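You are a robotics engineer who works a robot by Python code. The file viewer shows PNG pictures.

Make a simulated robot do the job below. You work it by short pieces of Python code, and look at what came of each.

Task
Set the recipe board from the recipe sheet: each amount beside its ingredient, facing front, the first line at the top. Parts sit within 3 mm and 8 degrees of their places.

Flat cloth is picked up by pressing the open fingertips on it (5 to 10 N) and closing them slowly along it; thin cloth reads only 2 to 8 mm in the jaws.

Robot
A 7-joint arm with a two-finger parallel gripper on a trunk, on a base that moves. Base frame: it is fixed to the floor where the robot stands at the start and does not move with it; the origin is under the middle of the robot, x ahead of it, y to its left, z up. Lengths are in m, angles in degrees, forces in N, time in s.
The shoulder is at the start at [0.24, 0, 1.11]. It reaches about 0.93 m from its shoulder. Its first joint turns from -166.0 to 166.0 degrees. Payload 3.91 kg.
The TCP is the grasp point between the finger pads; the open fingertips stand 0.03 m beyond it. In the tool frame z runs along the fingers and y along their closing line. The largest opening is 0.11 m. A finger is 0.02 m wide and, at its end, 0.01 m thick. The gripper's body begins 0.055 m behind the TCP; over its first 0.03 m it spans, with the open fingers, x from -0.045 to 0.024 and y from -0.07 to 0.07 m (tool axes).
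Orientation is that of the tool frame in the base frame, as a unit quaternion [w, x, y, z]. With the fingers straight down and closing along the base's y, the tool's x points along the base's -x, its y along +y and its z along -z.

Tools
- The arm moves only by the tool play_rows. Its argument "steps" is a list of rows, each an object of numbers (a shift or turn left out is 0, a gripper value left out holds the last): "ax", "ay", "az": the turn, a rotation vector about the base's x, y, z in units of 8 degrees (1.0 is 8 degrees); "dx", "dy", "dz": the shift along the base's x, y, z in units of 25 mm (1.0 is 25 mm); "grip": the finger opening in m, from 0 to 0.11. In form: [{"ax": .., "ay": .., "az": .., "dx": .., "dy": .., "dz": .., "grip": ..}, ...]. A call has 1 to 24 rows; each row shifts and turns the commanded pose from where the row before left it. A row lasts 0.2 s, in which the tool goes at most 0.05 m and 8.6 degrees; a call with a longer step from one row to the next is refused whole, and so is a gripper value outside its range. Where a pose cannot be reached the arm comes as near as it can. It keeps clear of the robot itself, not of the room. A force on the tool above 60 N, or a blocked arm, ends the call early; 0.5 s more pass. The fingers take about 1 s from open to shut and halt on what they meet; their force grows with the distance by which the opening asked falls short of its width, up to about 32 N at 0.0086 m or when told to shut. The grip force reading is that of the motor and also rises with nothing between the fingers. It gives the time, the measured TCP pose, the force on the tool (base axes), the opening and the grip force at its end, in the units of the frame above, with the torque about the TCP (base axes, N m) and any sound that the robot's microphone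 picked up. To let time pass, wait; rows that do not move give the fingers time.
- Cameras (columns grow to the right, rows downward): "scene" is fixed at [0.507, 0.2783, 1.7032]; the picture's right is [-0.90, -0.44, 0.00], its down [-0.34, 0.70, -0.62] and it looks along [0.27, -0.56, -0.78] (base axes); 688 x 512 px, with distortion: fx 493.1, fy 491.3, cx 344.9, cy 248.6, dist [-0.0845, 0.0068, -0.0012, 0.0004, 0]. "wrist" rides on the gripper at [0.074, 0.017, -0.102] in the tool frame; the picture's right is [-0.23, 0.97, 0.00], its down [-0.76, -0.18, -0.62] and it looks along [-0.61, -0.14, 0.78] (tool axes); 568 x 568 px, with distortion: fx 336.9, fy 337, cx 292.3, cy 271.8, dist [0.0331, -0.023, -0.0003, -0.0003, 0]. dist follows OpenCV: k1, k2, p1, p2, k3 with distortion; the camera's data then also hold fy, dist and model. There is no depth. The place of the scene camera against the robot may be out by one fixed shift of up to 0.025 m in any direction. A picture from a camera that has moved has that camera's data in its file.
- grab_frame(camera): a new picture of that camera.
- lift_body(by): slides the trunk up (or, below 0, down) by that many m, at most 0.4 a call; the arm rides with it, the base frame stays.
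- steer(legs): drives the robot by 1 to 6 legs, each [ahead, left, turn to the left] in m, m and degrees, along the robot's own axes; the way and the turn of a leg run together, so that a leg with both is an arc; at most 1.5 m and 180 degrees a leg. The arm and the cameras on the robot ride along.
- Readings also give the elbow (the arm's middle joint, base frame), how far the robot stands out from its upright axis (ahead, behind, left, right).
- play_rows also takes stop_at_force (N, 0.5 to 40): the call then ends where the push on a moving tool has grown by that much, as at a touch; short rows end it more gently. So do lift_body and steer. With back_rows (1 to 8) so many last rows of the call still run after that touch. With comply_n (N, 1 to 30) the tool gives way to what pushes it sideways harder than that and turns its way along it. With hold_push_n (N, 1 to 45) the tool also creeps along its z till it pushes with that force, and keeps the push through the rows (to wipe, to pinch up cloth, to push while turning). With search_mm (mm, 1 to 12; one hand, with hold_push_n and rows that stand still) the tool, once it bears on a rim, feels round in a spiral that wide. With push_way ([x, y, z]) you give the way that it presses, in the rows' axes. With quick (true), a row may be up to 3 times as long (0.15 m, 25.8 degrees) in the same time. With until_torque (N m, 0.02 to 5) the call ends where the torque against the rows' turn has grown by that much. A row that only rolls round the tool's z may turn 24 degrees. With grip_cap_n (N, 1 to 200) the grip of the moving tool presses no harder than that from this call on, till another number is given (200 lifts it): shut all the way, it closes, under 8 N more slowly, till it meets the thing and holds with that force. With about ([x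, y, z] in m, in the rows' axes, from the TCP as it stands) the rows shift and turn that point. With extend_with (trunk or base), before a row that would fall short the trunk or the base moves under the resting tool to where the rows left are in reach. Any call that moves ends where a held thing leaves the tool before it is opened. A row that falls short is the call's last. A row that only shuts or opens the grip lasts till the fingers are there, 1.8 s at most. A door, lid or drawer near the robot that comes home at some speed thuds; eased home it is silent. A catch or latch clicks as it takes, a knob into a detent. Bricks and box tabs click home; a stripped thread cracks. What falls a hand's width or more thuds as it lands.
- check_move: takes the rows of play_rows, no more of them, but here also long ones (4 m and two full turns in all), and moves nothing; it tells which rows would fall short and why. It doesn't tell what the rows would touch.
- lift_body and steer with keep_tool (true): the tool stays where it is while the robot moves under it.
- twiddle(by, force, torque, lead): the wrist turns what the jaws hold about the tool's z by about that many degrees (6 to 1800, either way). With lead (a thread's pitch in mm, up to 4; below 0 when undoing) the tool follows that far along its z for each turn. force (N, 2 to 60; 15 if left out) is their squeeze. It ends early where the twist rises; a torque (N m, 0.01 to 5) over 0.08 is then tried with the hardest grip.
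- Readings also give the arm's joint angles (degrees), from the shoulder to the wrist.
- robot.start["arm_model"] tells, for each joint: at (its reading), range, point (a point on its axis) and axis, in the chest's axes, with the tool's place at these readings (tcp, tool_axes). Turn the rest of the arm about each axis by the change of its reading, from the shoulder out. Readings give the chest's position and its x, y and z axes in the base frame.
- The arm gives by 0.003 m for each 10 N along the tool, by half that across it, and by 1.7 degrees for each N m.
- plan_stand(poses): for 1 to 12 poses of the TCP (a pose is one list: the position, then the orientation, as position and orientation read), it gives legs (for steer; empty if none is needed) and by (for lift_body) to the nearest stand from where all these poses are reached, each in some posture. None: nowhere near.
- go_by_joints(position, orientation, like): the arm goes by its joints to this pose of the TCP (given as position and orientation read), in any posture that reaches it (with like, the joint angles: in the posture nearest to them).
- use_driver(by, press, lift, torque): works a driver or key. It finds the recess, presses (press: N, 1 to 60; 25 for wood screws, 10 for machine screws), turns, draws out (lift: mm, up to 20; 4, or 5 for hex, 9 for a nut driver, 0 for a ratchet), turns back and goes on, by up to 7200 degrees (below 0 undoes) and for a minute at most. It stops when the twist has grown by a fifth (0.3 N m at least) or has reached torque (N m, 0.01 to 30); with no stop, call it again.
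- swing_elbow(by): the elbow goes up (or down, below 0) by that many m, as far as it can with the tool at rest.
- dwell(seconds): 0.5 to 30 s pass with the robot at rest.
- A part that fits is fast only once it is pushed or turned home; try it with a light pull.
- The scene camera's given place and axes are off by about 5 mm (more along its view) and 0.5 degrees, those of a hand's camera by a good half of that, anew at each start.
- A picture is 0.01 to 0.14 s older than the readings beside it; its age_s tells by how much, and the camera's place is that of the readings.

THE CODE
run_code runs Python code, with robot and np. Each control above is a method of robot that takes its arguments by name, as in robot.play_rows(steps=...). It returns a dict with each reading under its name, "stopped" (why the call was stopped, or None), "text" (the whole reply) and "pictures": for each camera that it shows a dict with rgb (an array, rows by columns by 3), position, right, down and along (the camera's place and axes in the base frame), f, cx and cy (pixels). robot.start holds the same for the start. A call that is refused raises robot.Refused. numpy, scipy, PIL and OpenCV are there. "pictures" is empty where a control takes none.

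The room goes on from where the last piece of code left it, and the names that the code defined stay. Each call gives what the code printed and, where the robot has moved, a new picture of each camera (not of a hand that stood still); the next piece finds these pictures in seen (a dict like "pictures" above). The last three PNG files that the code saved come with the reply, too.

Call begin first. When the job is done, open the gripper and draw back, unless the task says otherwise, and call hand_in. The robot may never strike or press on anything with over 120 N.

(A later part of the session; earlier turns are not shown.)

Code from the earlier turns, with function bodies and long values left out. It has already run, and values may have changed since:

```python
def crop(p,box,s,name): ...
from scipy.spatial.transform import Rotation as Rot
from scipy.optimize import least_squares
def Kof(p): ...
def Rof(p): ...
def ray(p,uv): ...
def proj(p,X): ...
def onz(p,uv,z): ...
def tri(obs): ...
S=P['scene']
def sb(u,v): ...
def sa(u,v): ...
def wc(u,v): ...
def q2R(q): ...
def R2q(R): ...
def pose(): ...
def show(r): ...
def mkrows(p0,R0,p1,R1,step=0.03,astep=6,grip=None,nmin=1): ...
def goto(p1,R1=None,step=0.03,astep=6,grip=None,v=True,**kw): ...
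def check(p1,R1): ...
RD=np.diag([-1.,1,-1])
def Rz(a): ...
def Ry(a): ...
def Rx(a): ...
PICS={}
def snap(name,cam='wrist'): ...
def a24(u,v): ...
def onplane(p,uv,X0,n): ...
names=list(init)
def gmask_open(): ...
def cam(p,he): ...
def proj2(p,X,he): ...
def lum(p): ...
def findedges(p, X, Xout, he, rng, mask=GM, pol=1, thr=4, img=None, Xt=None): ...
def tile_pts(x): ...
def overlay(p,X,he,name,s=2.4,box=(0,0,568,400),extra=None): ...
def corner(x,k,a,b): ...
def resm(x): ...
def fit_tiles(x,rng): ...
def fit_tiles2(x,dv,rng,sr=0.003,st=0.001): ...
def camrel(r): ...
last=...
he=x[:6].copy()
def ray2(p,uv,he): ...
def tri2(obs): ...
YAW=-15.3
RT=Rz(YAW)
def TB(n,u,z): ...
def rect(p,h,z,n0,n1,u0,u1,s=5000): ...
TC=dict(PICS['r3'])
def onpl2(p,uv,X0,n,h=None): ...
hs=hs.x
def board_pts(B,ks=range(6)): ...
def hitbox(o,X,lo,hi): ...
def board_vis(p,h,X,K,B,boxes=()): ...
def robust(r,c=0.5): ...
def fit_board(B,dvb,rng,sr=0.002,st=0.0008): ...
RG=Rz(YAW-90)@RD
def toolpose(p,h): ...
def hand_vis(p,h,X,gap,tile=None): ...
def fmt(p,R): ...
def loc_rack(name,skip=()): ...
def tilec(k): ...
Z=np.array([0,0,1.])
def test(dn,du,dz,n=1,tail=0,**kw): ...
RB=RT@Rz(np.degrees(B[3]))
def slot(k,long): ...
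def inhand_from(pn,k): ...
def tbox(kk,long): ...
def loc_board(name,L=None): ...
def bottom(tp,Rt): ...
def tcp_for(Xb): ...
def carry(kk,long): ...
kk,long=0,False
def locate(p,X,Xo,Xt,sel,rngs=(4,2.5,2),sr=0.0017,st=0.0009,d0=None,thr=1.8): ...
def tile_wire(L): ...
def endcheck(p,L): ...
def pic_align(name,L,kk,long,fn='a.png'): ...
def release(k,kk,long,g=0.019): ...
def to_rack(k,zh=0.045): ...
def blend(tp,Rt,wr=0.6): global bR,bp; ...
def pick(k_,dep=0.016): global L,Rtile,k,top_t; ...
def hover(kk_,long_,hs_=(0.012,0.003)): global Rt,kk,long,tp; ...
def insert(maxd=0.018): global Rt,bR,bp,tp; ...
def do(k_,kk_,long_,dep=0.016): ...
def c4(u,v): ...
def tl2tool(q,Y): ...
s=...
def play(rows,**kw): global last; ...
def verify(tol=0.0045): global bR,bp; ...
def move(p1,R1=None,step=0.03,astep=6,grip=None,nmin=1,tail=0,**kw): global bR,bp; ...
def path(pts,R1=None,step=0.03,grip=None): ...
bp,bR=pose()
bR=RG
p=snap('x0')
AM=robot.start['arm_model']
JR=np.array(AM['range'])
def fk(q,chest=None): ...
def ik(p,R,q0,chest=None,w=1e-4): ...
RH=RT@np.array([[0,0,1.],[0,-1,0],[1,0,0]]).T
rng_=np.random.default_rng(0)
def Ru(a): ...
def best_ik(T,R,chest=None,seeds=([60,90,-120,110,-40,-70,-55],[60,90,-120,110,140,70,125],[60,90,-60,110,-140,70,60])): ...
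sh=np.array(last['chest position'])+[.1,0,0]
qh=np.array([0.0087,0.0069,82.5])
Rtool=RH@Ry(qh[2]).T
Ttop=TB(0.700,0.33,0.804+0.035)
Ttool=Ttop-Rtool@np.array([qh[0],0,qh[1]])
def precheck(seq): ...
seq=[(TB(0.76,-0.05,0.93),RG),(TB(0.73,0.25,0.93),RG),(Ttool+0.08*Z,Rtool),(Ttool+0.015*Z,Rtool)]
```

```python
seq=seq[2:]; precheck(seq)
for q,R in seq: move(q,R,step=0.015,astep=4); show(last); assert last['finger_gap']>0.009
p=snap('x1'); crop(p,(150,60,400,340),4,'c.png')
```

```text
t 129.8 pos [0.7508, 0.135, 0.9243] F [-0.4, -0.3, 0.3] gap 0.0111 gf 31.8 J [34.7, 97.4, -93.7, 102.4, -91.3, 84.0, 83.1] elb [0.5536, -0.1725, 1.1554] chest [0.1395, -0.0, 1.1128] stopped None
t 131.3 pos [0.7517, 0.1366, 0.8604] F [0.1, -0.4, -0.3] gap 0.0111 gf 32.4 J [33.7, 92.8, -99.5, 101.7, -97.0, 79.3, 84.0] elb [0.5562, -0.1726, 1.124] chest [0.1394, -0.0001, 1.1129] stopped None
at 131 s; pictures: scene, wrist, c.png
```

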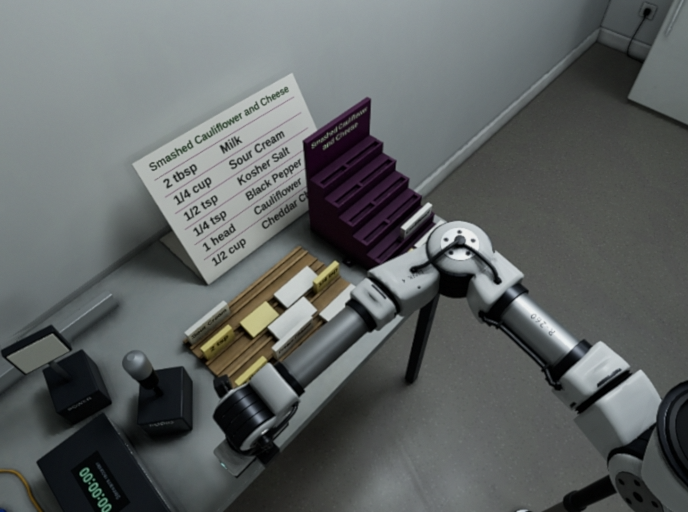

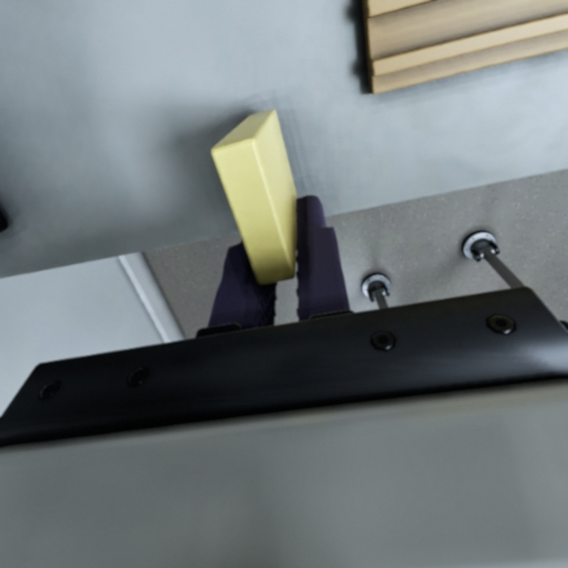

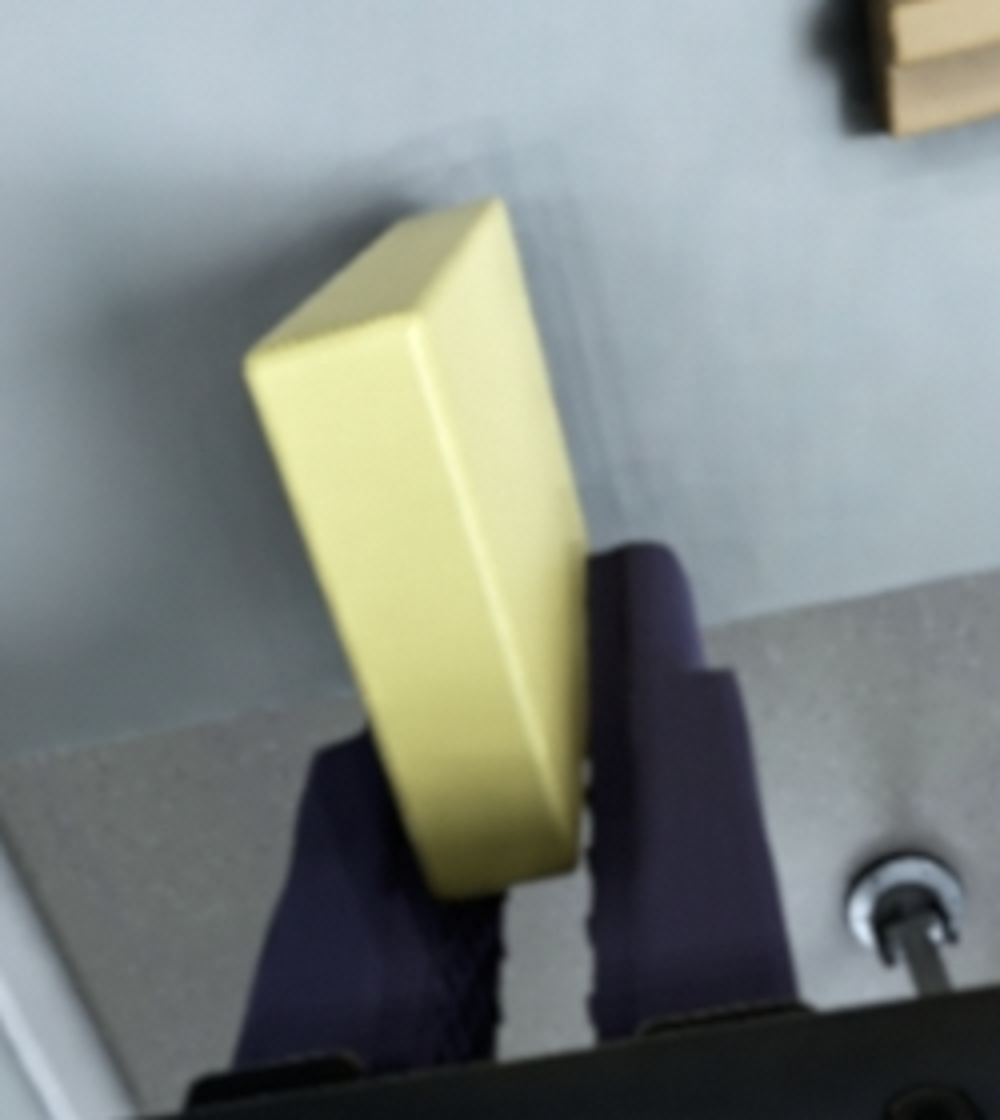

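```python
r=move(bp-0.028*Z,step=0.0008,stop_at_force=2.5); show(last); print(last['ft_torque'])
tp,Rt=pose()
for Y in [(-.035,0,0),(-.035,0,.04)]: print((tp+Rt@tl2tool(qh,Y))@RT)
p=snap('x2'); crop(p,(150,60,400,340),4,'c.png')
```

```text
STOPPED stopped in row 4: the force on the tool changed by as much as was aske
t 137.6 pos [0.7525, 0.1354, 0.8406] F [-0.7, 1.2, 0.5] gap 0.0111 gf 32.0 J [33.5, 91.5, -101.2, 101.3, -98.6, 78.0, 84.3] elb [0.5576, -0.172, 1.1163] chest [0.1394, -0.0001, 1.1128] stopped stopped in row 4: the force on the tool changed by as much as was asked; the commanded pose now lies on the row's line, as far along as the tool got
[-0.01, -0.03, -0.02]
[0.6998 0.3289 0.7999]
[0.7398 0.3291 0.8001]
at 138 s; pictures: scene, wrist, c.png
```

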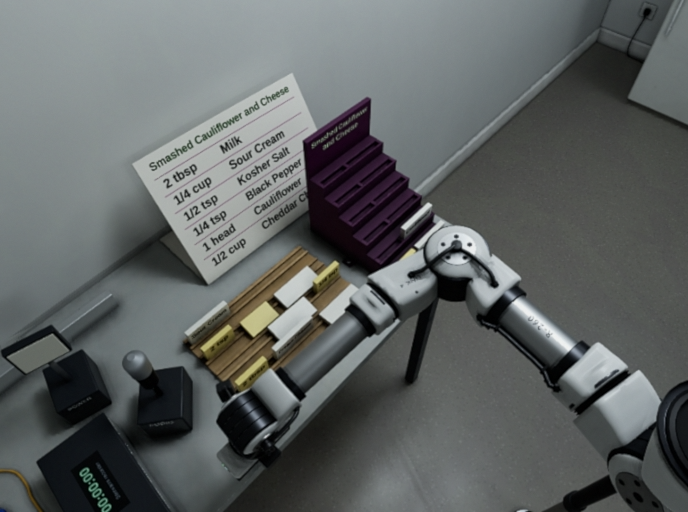

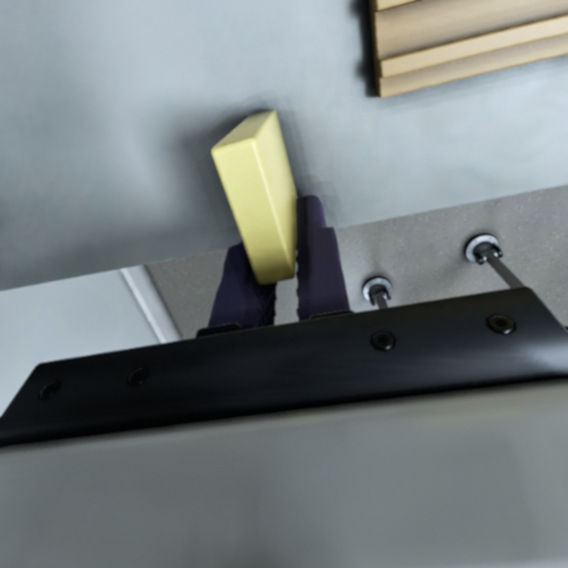

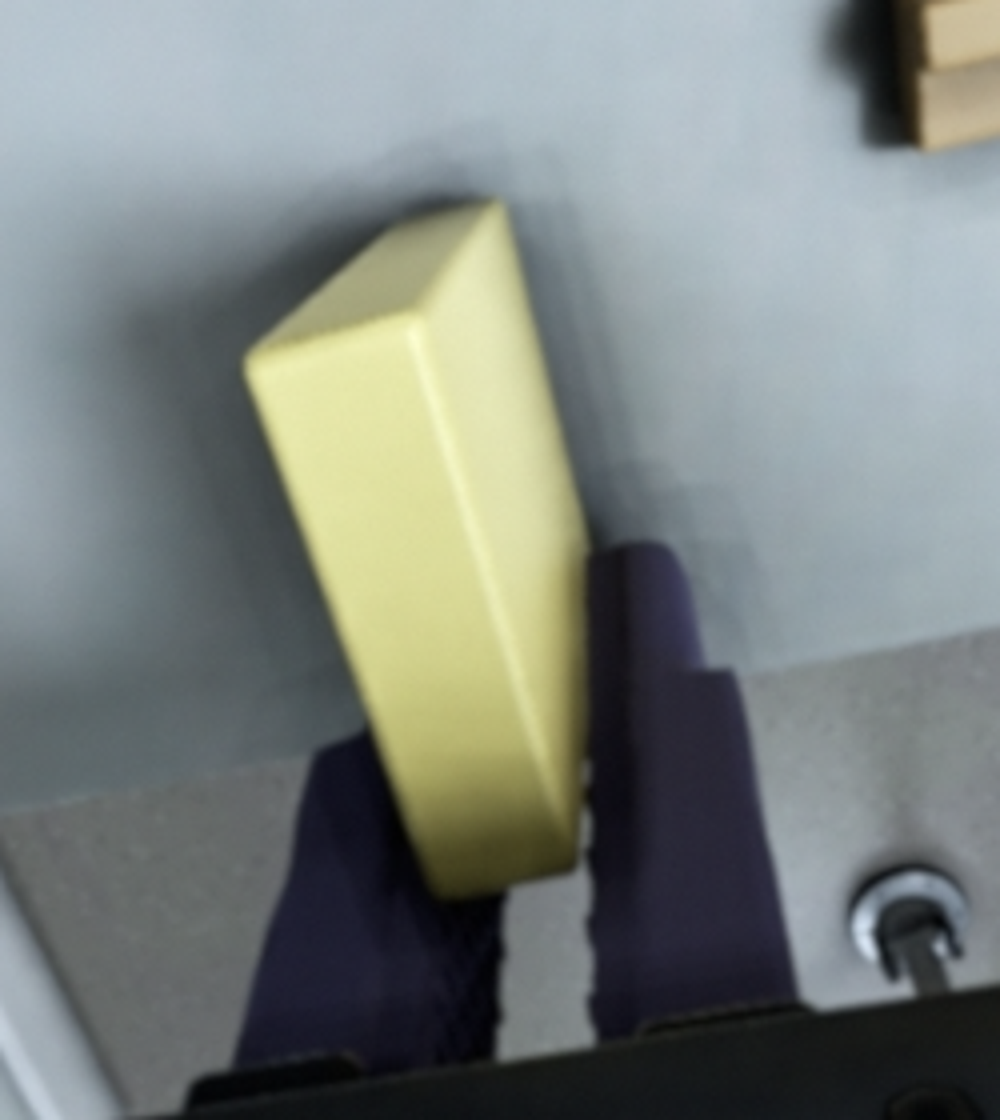

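```python
bR=Rtool
play([dict(grip=0.016)]); play([dict(grip=0.04)]); show(last)
p=snap('x3'); crop(p,(150,60,400,340),4,'c.png')
move(bp+TB(-0.025,0,0.01),step=0.008); move(bp+0.07*Z,step=0.02); show(last)
p=snap('x4')
```

```text
NOTE ['mean force: [0.0, 0.09, 0.04]']
  NOTE ['mean force: [-0.12, 0.22, 0.21]']
t 139.3 pos [0.7526, 0.1354, 0.8406] F [-0.7, -0.9, 0.5] gap 0.0401 gf 0.0 J [33.5, 91.5, -101.2, 101.3, -98.7, 78.0, 84.3] elb [0.5576, -0.172, 1.1163] chest [0.1395, -0.0001, 1.1129] stopped None
t 141.8 pos [0.7276, 0.1411, 0.9217] F [0.2, -0.6, -0.7] gap 0.0401 gf 0.0 J [35.5, 97.7, -94.0, 107.0, -91.6, 83.6, 86.8] elb [0.5497, -0.1793, 1.1587] chest [0.1394, -0.0001, 1.1128] stopped None
at 142 s; pictures: scene, wrist, c.png
```

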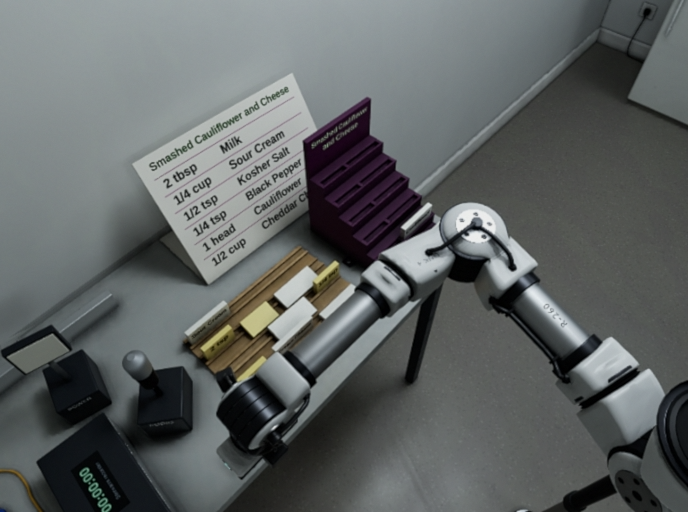

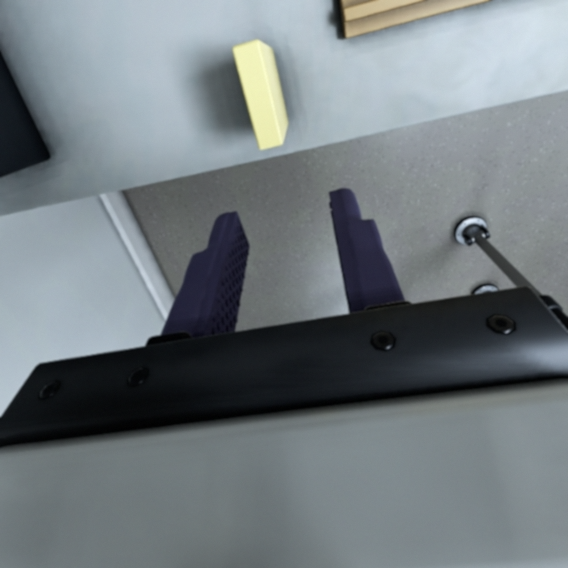

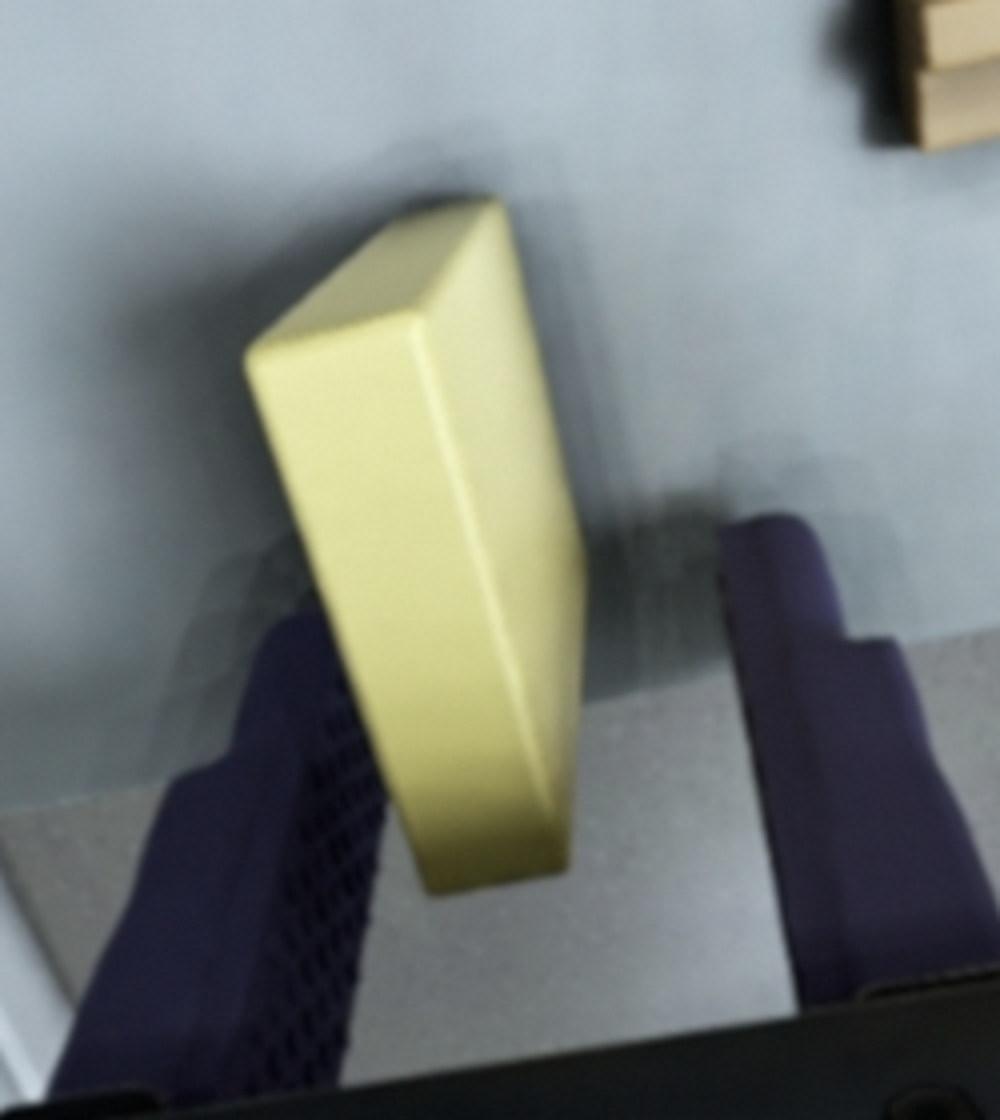

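```python
def play(rows,**kw):
    global last
    for i in range(0,len(rows),24):
        last=robot.play_rows(steps=rows[i:i+24],**kw)
        extra=[l for l in last['text'].split('\n') if not any(l.startswith(h) for h in('mean force','time_s','position','orientation','wrist_force','ft_torque','finger_gap','grasp_force','joint angles','elbow','joints allow','trunk travel','robot x','stands out','chest','stopped in row'))]
        if extra: print('  NOTE',extra)
        if last['stopped']: print('STOPPED',last['stopped'][:70]); break
    return last
seq=[(TB(0.655,0.33,0.93),Ru(55)@RH),(TB(0.655,0.33,0.92),Ru(30)@RH),(TB(0.655,0.33,0.90),RH),(TB(0.655,0.33,0.835),RH),(TB(0.686,0.33,0.835),RH)]
try: precheck(seq); print('ok')
except Exception as e: print(e)
for q,R in seq[:2]: move(q,R,step=0.02,astep=4); show(last); print((fk(last['joint angles'])[2][[3,5]]@RT).round(3))
```

```text
ok
t 143.6 pos [0.7185, 0.1457, 0.9304] F [0.2, 0.3, 0.1] gap 0.0401 gf 0.0 J [34.2, 104.0, -100.3, 123.2, -118.2, 83.6, 108.8] elb [0.5499, -0.1677, 1.1928] chest [0.1394, -0.0001, 1.1129] stopped None
[[ 0.574 -0.018  1.194]
 [ 0.535  0.329  1.098]]
t 145.6 pos [0.7182, 0.146, 0.9195] F [0.5, 0.1, 0.0] gap 0.0401 gf 0.1 J [26.4, 104.7, -114.0, 129.1, -145.3, 95.6, 126.6] elb [0.5702, -0.1276, 1.1907] chest [0.1385, 0.0014, 1.1138] stopped None
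[[0.581 0.028 1.191]
 [0.475 0.33  1.022]]
at 146 s; pictures: scene, wrist
```

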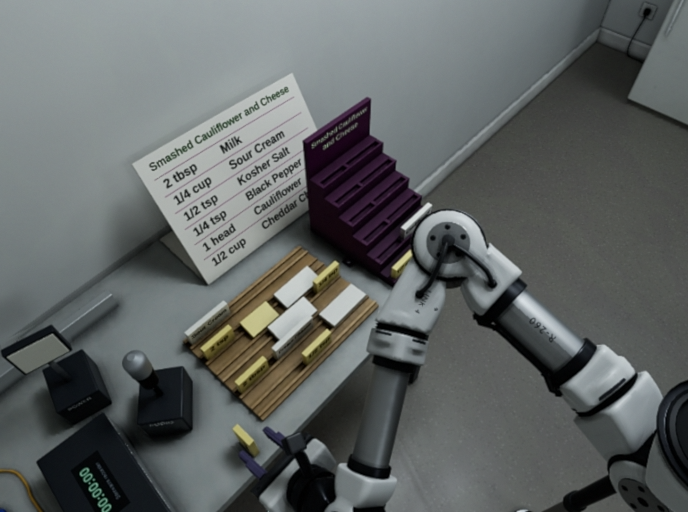

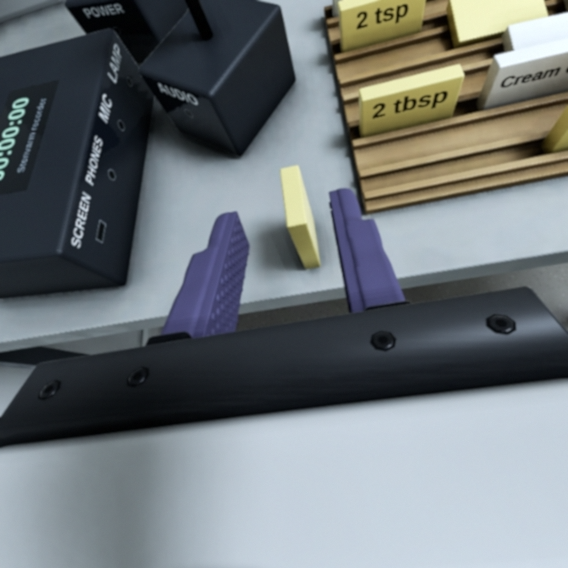

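```python
seq=[(TB(0.655,0.33,0.90),Ru(15)@RH),(TB(0.655,0.33,0.87),RH),(TB(0.655,0.33,0.835),RH)]
precheck(seq)
for q,R in seq: move(q,R,step=0.015,astep=3); show(last); print((fk(last['joint angles'])[2][[3,5]]@RT).round(3))
p=snap('x5'); crop(p,(150,60,400,340),4,'c.png')
```

```text
t 147.2 pos [0.7177, 0.1461, 0.9002] F [0.1, -0.5, 0.9] gap 0.0401 gf 0.0 J [17.3, 103.8, -127.2, 127.3, -158.2, 105.9, 137.0] elb [0.586, -0.0802, 1.1804] chest [0.1385, 0.0014, 1.114] stopped None
[[0.585 0.08  1.179]
 [0.453 0.33  0.953]]
t 148.9 pos [0.7194, 0.1454, 0.8706] F [0.6, -0.4, -0.7] gap 0.0401 gf 0.1 J [0.7, 103.8, -146.5, 119.8, -158.6, 115.0, 154.4] elb [0.5963, 0.0168, 1.1735] chest [0.1383, 0.0013, 1.114] stopped None
[[0.57  0.173 1.171]
 [0.448 0.329 0.869]]
t 150.0 pos [0.7211, 0.1447, 0.8355] F [-0.6, 0.2, -0.1] gap 0.0401 gf 0.1 J [1.4, 98.8, -146.6, 116.2, -161.8, 115.1, 153.2] elb [0.6016, 0.0082, 1.1367] chest [0.1399, 0.0003, 1.1105] stopped None
[[0.576 0.169 1.136]
 [0.451 0.33  0.838]]
at 150 s; pictures: scene, wrist, c.png
```

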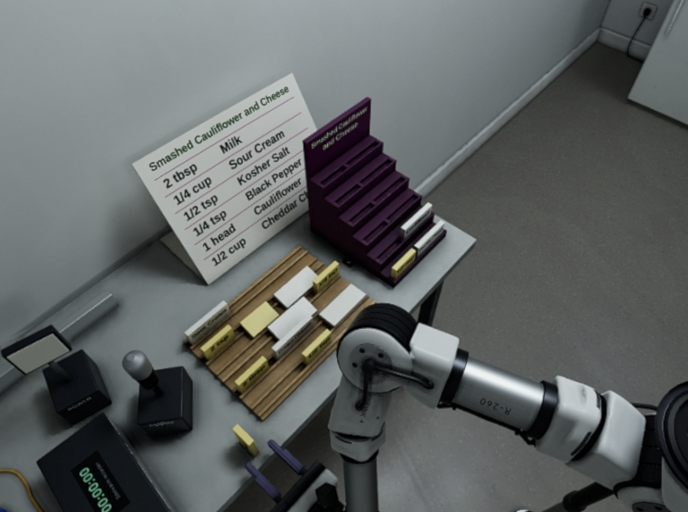

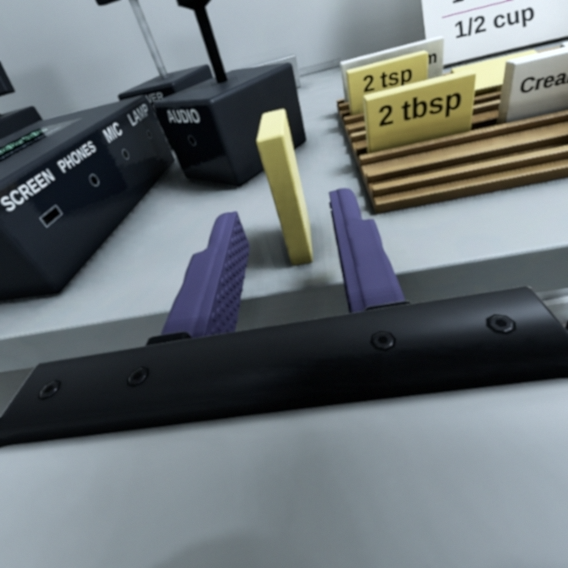

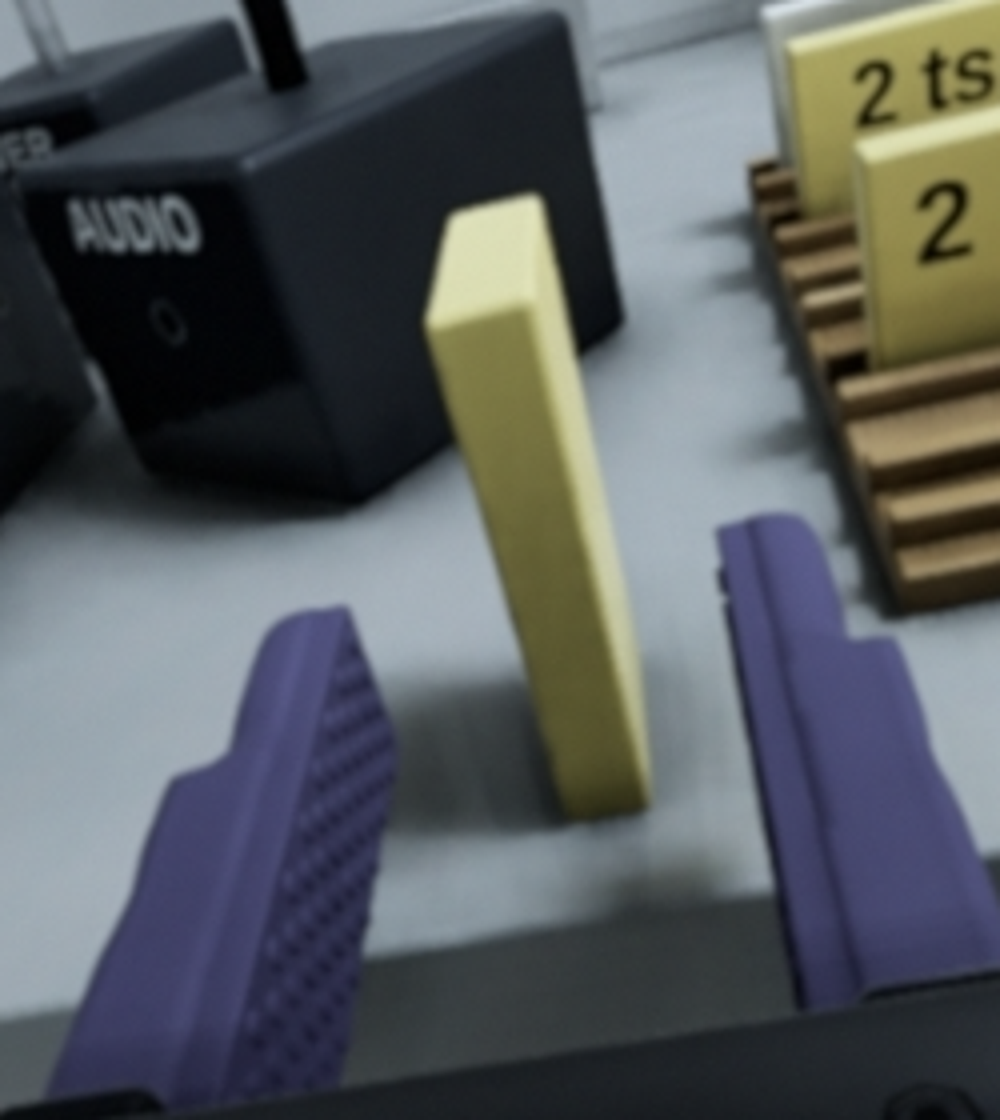

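```python
obs=[((.035,-.006,0),(427,322)),((.035,.006,0),(533,298)),((.035,-.006,.04),(450,214)),((.035,.006,.04),(539,194)),((-.035,-.006,0),(568,821)),((-.035,.006,0),(649,808))]
def t6(q,Y): return q[:3]+np.array(Y)@Rot.from_rotvec(q[3:]).as_matrix().T
s=least_squares(lambda q:np.r_[np.ravel([proj2(TC,t6(q,Y),he)[0]-c4(*uv) for Y,uv in obs]),q[3:]/0.02],[0,0,.045,0,0,0],x_scale=1e-3); print(s.x[:3]*1000,np.degrees(s.x[3:]),s.fun.round(1))
tp,Rt=pose(); print((tp+Rt@s.x[:3])@RT)
T=bp+bR@np.array([s.x[0],s.x[1],s.x[2]-0.014]); print(T@RT)
precheck([(T,RH)])
move(T,RH,step=0.004,stop_at_force=4); show(last)
p=snap('x6'); crop(p,(150,60,400,340),4,'c.png')
```

```text
[-0.9202  0.2575 43.2775] [-0.1695  1.0036  0.4572] [-0.5 -0.1  0.3 -0.3 -0.1  0.5  0.2  0.1 -0.4  0.1  0.5 -0.3 -0.1  0.9  0.4]
[0.7006 0.3297 0.8344]
[0.6843 0.3297 0.8341]
t 152.2 pos [0.7478, 0.1375, 0.8347] F [-0.6, -0.3, -0.7] gap 0.0401 gf 0.0 J [3.0, 97.3, -146.9, 111.6, -164.3, 111.8, 152.0] elb [0.6008, -0.0015, 1.1369] chest [0.1406, 0.0002, 1.1195] stopped None
at 152 s; pictures: scene, wrist, c.png
```

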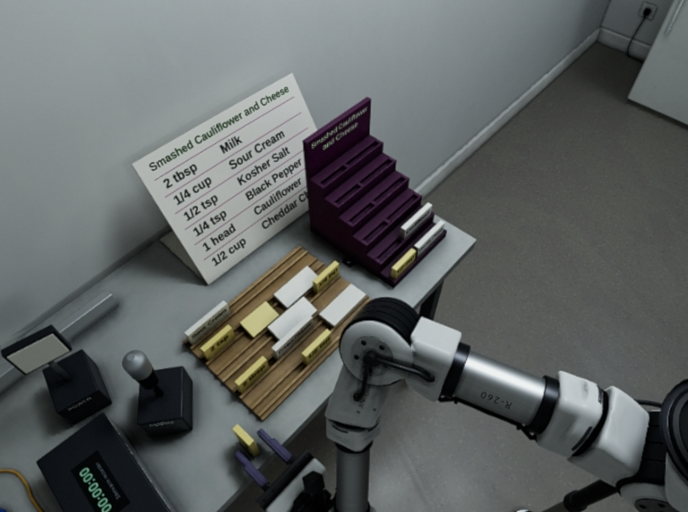

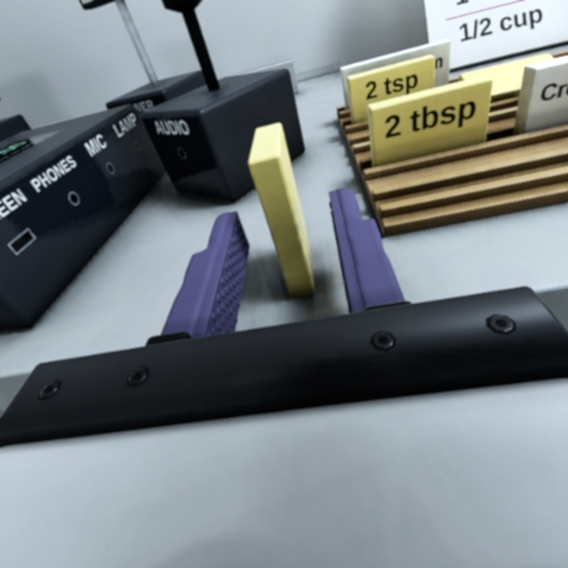

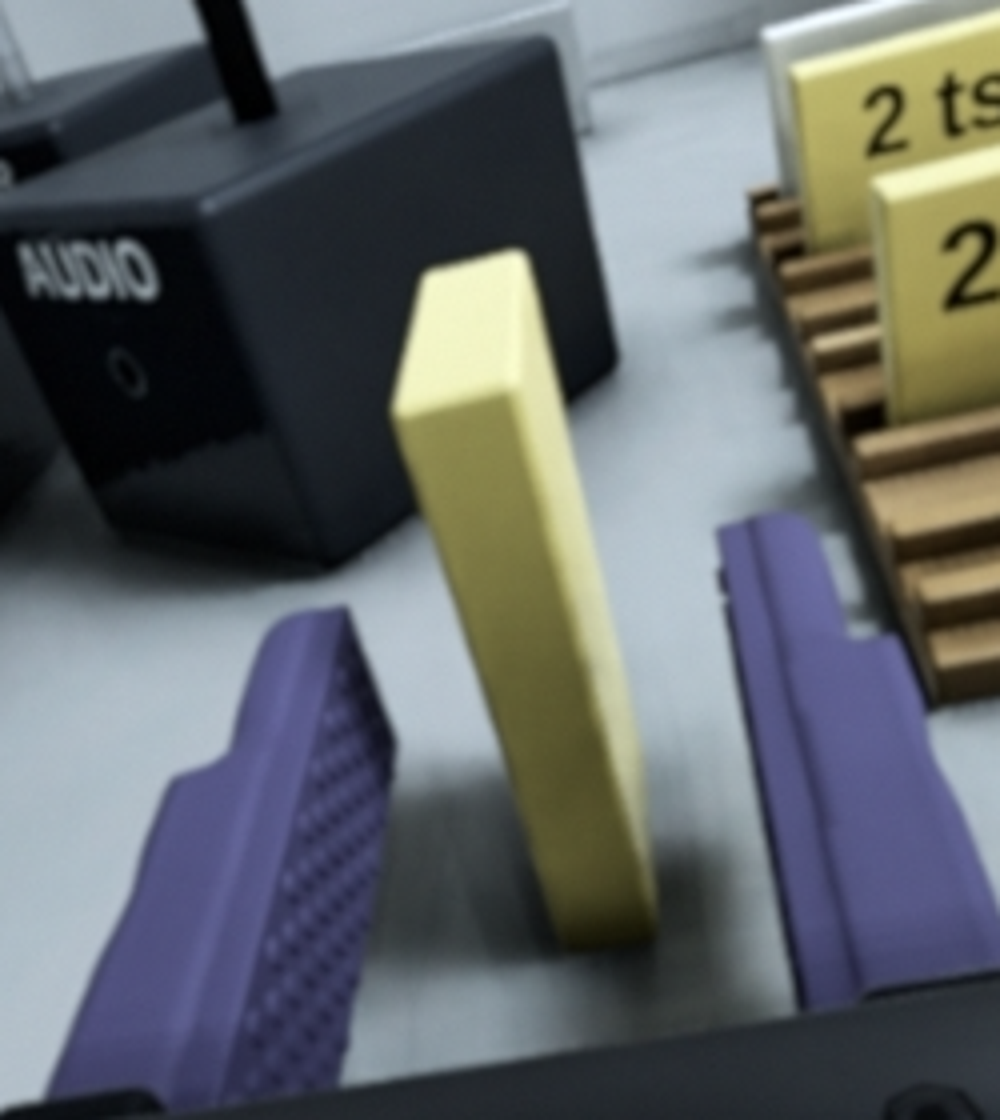

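```python
obs=[((.035,-.006,0),(393,411)),((.035,.006,0),(517,385)),((.035,-.006,.04),(425,270)),((.035,.006,.04),(526,248)),((-.035,-.006,0),(564,953)),((-.035,.006,0),(658,940))]
tp,Rt=pose(); rv0=Rot.from_matrix(Rt.T@RH).as_rotvec()
s=least_squares(lambda q:np.r_[np.ravel([proj2(TC,t6(q,Y),he)[0]-c4(*uv) for Y,uv in obs]),(q[3:]-rv0)/[0.02,0.003,0.003]],[0,0,.015,0,0,0],x_scale=1e-3); print(s.x[:3]*1000,np.degrees(s.x[3:]),s.fun.round(1),np.degrees(rv0))
top_t=np.array([s.x[0],0.0003,s.x[2]]); Rtile=Rot.from_rotvec([0,s.x[4],0]).as_matrix(); L=0.07;k='1 head'
play([dict(grip=0.018)]); play([dict(grip=0.0)]); show(last)
seq=[(bp+0.03*Z,RH),(TB(0.68,0.33,0.90),Ru(15)@RH),(TB(0.68,0.33,0.93),Ru(45)@RH),(TB(0.70,0.28,0.96),Ru(90)@RH),(TB(0.74,0.10,0.96),RG)]
precheck(seq)
for q,R in seq: move(q,R,step=0.015,astep=4); show(last)
p=snap('x7'); TCp=dict(TC);TCp['rgb']=p['rgb'];overlay(TCp,tile_wire(L),he,'a.png',s=5,box=(215,70,355,320))
```

```text
[ 0.1931 -0.1383 15.5665] [-0.0816  0.0815 -0.1263] [-0.9 -0.7  0.  -1.5  0.2  1.7  0.4  0.9  0.   0.5  0.5 -0.3 -0.3  0.8  0.3] [ 0.307  -0.0587 -0.1714]
t 154.0 pos [0.7469, 0.1382, 0.8351] F [-0.6, -0.1, 0.1] gap 0.0109 gf 32.0 J [3.0, 97.6, -146.7, 111.9, -164.0, 111.6, 151.6] elb [0.6008, -0.0008, 1.1382] chest [0.1406, 0.0002, 1.1195] stopped None
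t 154.9 pos [0.747, 0.1366, 0.8648] F [0.2, -0.7, -0.3] gap 0.0109 gf 32.1 J [4.4, 101.4, -145.3, 115.5, -163.7, 111.6, 150.5] elb [0.5971, -0.0074, 1.165] chest [0.1406, 0.0002, 1.1195] stopped None
t 156.2 pos [0.7424, 0.1381, 0.9022] F [0.4, -0.2, -1.2] gap 0.0109 gf 31.9 J [13.6, 111.0, -132.8, 124.6, -153.1, 98.5, 143.1] elb [0.5817, -0.0567, 1.2173] chest [0.139, 0.0006, 1.1106] stopped None
t 158.2 pos [0.7431, 0.1384, 0.9308] F [-0.2, -0.4, -0.7] gap 0.0109 gf 32.1 J [31.8, 108.8, -107.0, 123.2, -127.0, 81.1, 115.5] elb [0.5503, -0.1514, 1.2178] chest [0.139, 0.0009, 1.1117] stopped None
t 161.1 pos [0.7481, 0.0848, 0.9614] F [0.2, 0.0, -1.2] gap 0.0109 gf 32.4 J [40.8, 103.3, -93.3, 99.8, -77.5, 84.3, 73.1] elb [0.5287, -0.2025, 1.191] chest [0.1389, 0.001, 1.1117] stopped None
t 166.0 pos [0.7403, -0.0996, 0.961] F [-0.5, -0.5, -0.1] gap 0.0109 gf 32.2 J [62.2, 98.1, -88.9, 101.0, -81.7, 89.6, -35.9] elb [0.4312, -0.2998, 1.1602] chest [0.1389, 0.001, 1.1117] stopped None
at 166 s; pictures: scene, wrist, a.png
```

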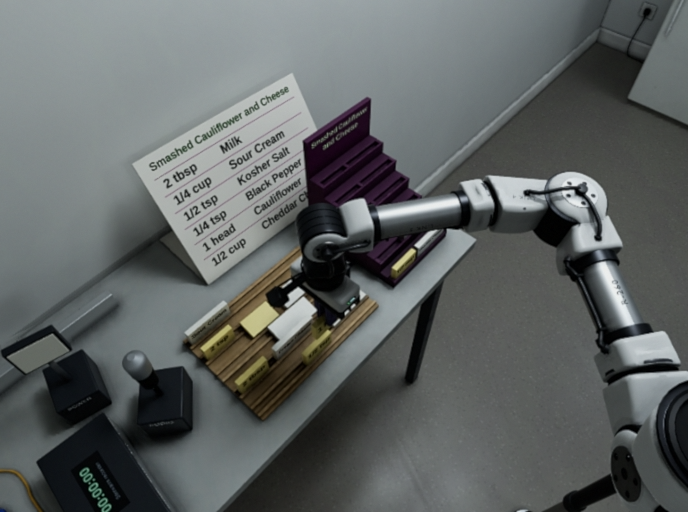

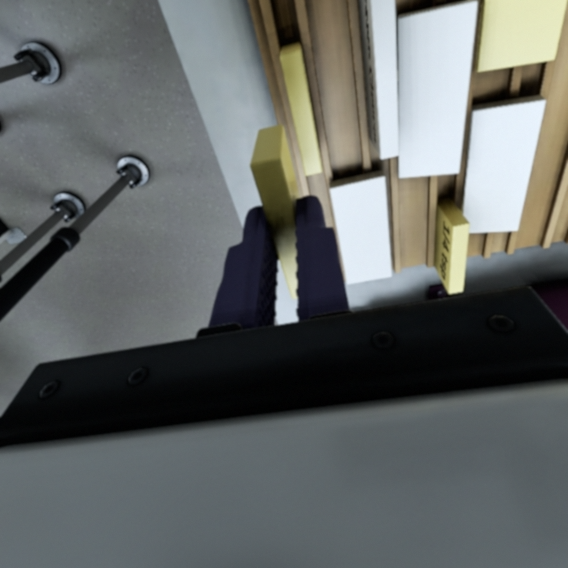

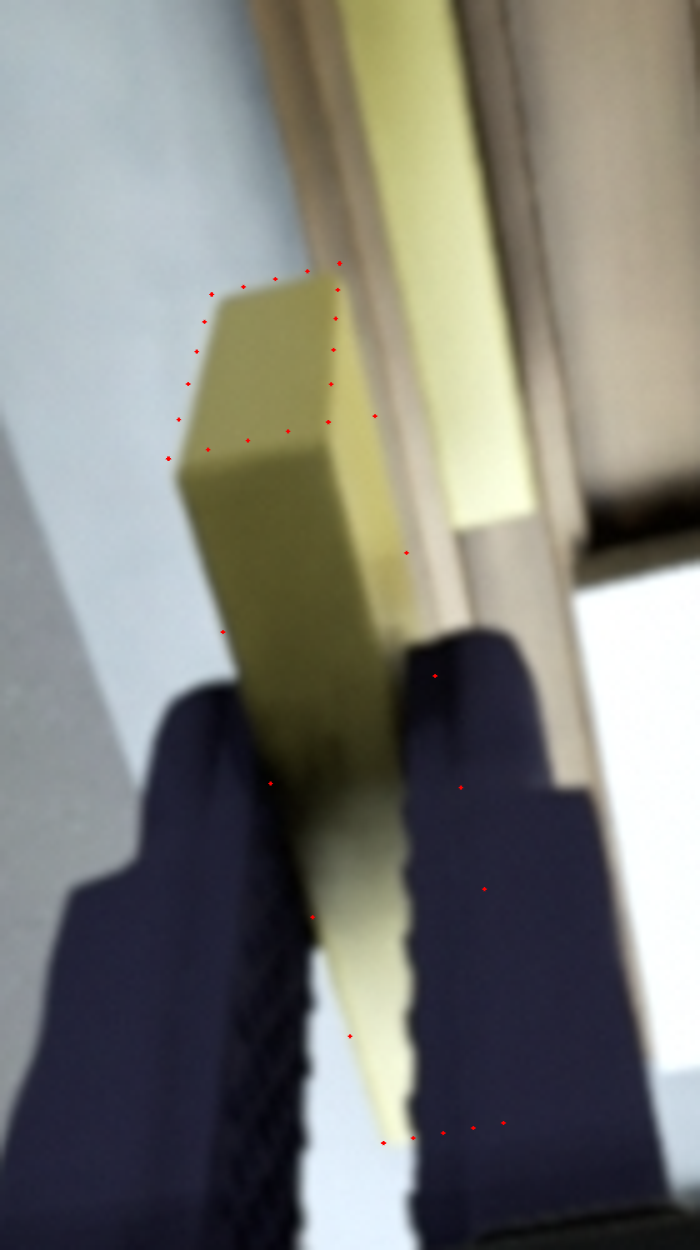

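```python
def path(pts,R1=None,step=0.03,grip=None):
    if R1 is None: R1=bR
    precheck([(q,R1) for q in pts])
    for q in pts: r=move(q,R1,step=step,grip=grip)
    return r
def carry(kk,long):
    s=slot(kk,long); zb=max(0.885,s[2]+0.045); c=bp@RT
    assert pose()[0][2]>0.925,'not lifted'
    T,R=tcp_for(np.r_[s[:2],zb]); zt=T[2]; Tn=T@RT
    pts=[TB(Tn[0]-0.015,min(c[1],0.02),zt),TB(Tn[0]-0.015,Tn[1],zt),T]
    path(pts,R); show(last)
def hover(kk_,long_,hs_=(0.012,0.003)):
    global kk,long,tp,Rt
    kk,long=kk_,long_
    r=move(*tcp_for(slot(kk,long)+hs_[0]*Z),step=0.008,stop_at_force=5); assert not r['stopped']
    tp,Rt=loc_board('p0',L); ec=endcheck(PICS['p0'],L); print('  bottom - slot',(bottom(tp,Rt)-slot(kk,long))@RB*1000,'end',ec)
    assert np.linalg.norm(tp-bp)<0.005 and ec is not None and abs(ec)<1.6
    if abs(ec-0.4)>0.2: top_t[0]+=(ec-0.4)/1000*0.9
    blend(tp,Rt)
    r=move(*tcp_for(slot(kk,long)+hs_[1]*Z),step=0.003,stop_at_force=3); assert not r['stopped']
    for i in range(4):
        tp,Rt=loc_board('p1',L); e=(bottom(tp,Rt)-slot(kk,long))@RB; ec=endcheck(PICS['p1'],L); print('  bottom - slot',e*1000,'end',ec)
        if abs(e[0])<0.0007 and abs(e[1])<0.0004: break
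        assert abs(e[:2]).max()<0.003
        move(bp-RB@[e[0]*.7,e[1]*.7,0],tail=1)
    pic_align('p1',L,kk,long)
carry(1,False); hover(1,False)
```

```text
t 169.4 pos [0.7226, -0.3506, 0.9522] F [0.2, -0.2, 0.2] gap 0.0109 gf 32.4 J [75.8, 96.3, -90.7, 79.3, -83.6, 90.6, -71.2] elb [0.3627, -0.3379, 1.1532] chest [0.1389, 0.001, 1.1117] stopped None
  vis nuz [ 789.6 -147.   920.8] rot [-0.05  0.01 -0.11] n 87 res 0.20 | read nuz [ 789.  -146.6  921. ] rot [-0.09  0.07  0.03] | belief nuz [ 789.5 -146.5  919.7] rot [-0.08  0.   -0.13]
  bottom - slot [ 0.0712 -0.5262 13.1412] end -0.1798383181011276
  vis nuz [ 789.7 -146.1  910.8] rot [-0.    0.04 -0.05] n 59 res 0.22 | read nuz [ 789.  -146.6  911. ] rot [-0.09  0.07  0.03] | belief nuz [ 789.5 -146.   910.7] rot [-0.08  0.   -0.13]
  bottom - slot [ 0.1964 -0.0612  3.123 ] end 0.24780954407274128
at 172 s; pictures: scene, wrist, a.png
```

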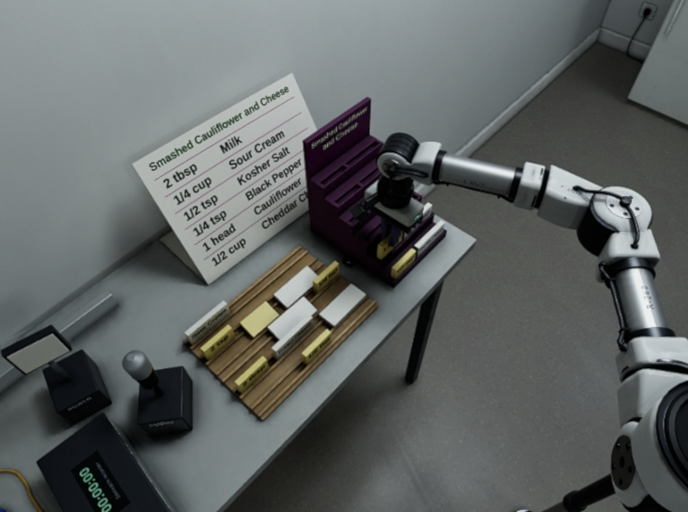

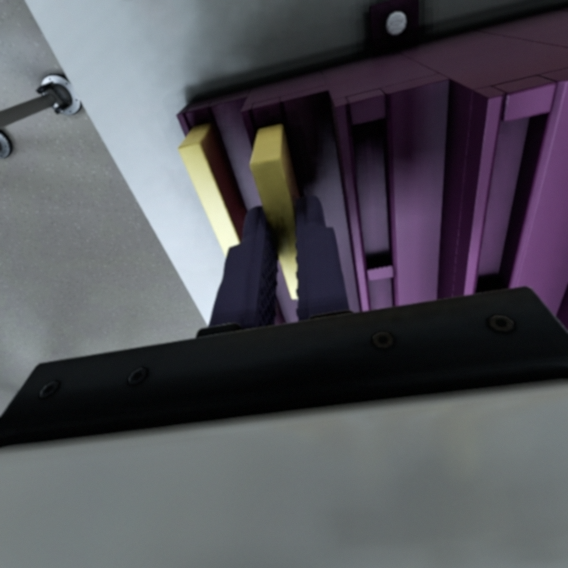

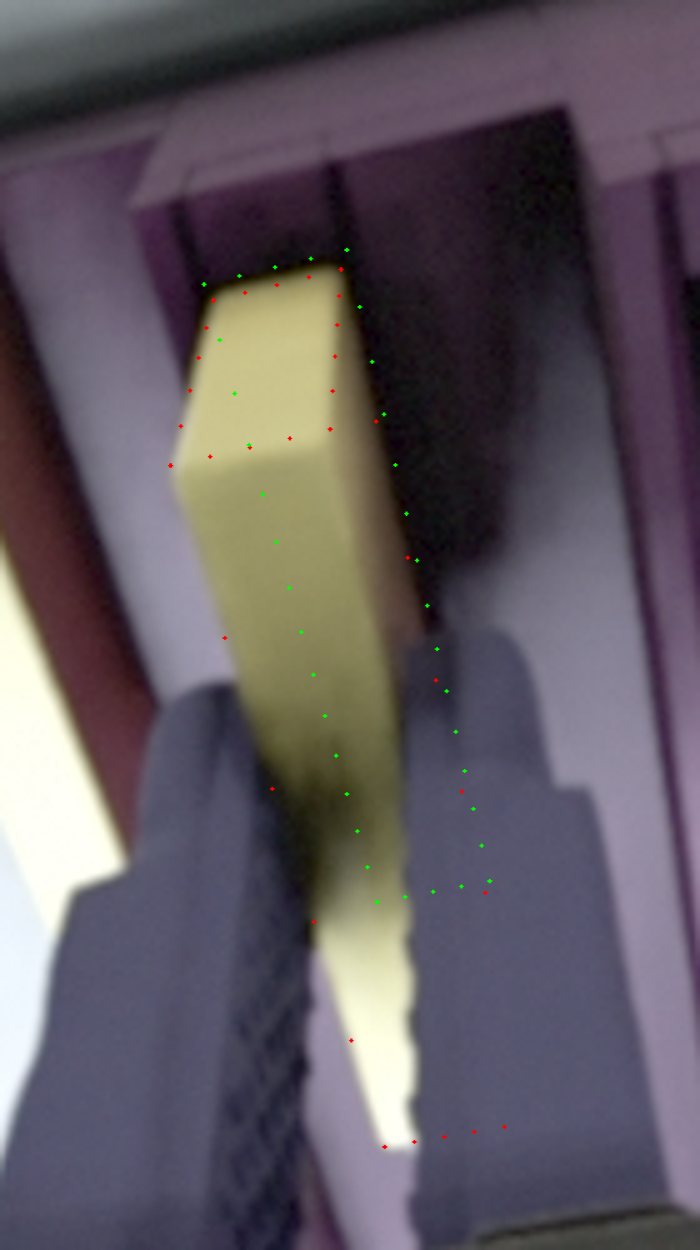

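```python
ok=insert(); print('SEATED',ok)
assert ok
release(k,kk,long)
path([TB(0.775,0.0,0.97),TB(0.80,0.03,0.99)],RG,grip=0.11); show(last)
p=snap('f1'); crop(p,(150,0,568,330),3,'a.png')
path([TB(0.84,0.13,0.98)],RG); p=snap('f2'); crop(p,(100,0,568,330),2.8,'b.png')
path([TB(0.80,0.08,0.99)],Rz(YAW)@RD); show(last); p=snap('f3'); crop(p,(0,0,568,400),2.4,'c.png')
```

```text
STOPPED stopped in row 17: the force on the tool changed by as much as was ask
  F [0.9, 0.2, 0.7] [-0.09, 0.0, -0.02]
  vis nuz [ 789.6 -146.4  898.1] rot [-0.07 -0.   -0.06] n 53 res 0.23 | read nuz [ 790.  -145.6  898.9] rot [-0.09  0.07  0.03] | belief nuz [ 790.  -145.6  898.9] rot [-0.08  0.   -0.13]
  seated? bottom - slot [ 0.0789 -0.4411 -9.5645]
SEATED True
t 177.2 pos [0.7236, -0.3489, 0.8989] F [-0.9, 0.4, -0.1] gap 0.0189 gf 0.1 J [75.8, 92.4, -94.2, 80.1, -86.9, 86.4, -70.6] elb [0.3619, -0.3398, 1.1242] chest [0.1389, 0.001, 1.1117] stopped None
t 181.4 pos [0.781, -0.1827, 0.9906] F [0.1, -0.2, 0.2] gap 0.1101 gf 0.1 J [61.8, 100.3, -88.8, 85.2, -79.5, 92.3, -50.9] elb [0.4387, -0.2958, 1.1788] chest [0.1389, 0.001, 1.1117] stopped None
t 186.2 pos [0.7913, -0.1328, 0.9907] F [-0.9, 1.4, 0.0] gap 0.1101 gf 0.1 J [57.1, 97.9, -86.2, 86.1, -82.6, 94.4, -135.3] elb [0.4621, -0.2753, 1.1651] chest [0.1388, 0.001, 1.1117] stopped None
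at 186 s; pictures: scene, wrist, a.png, b.png, c.png
```

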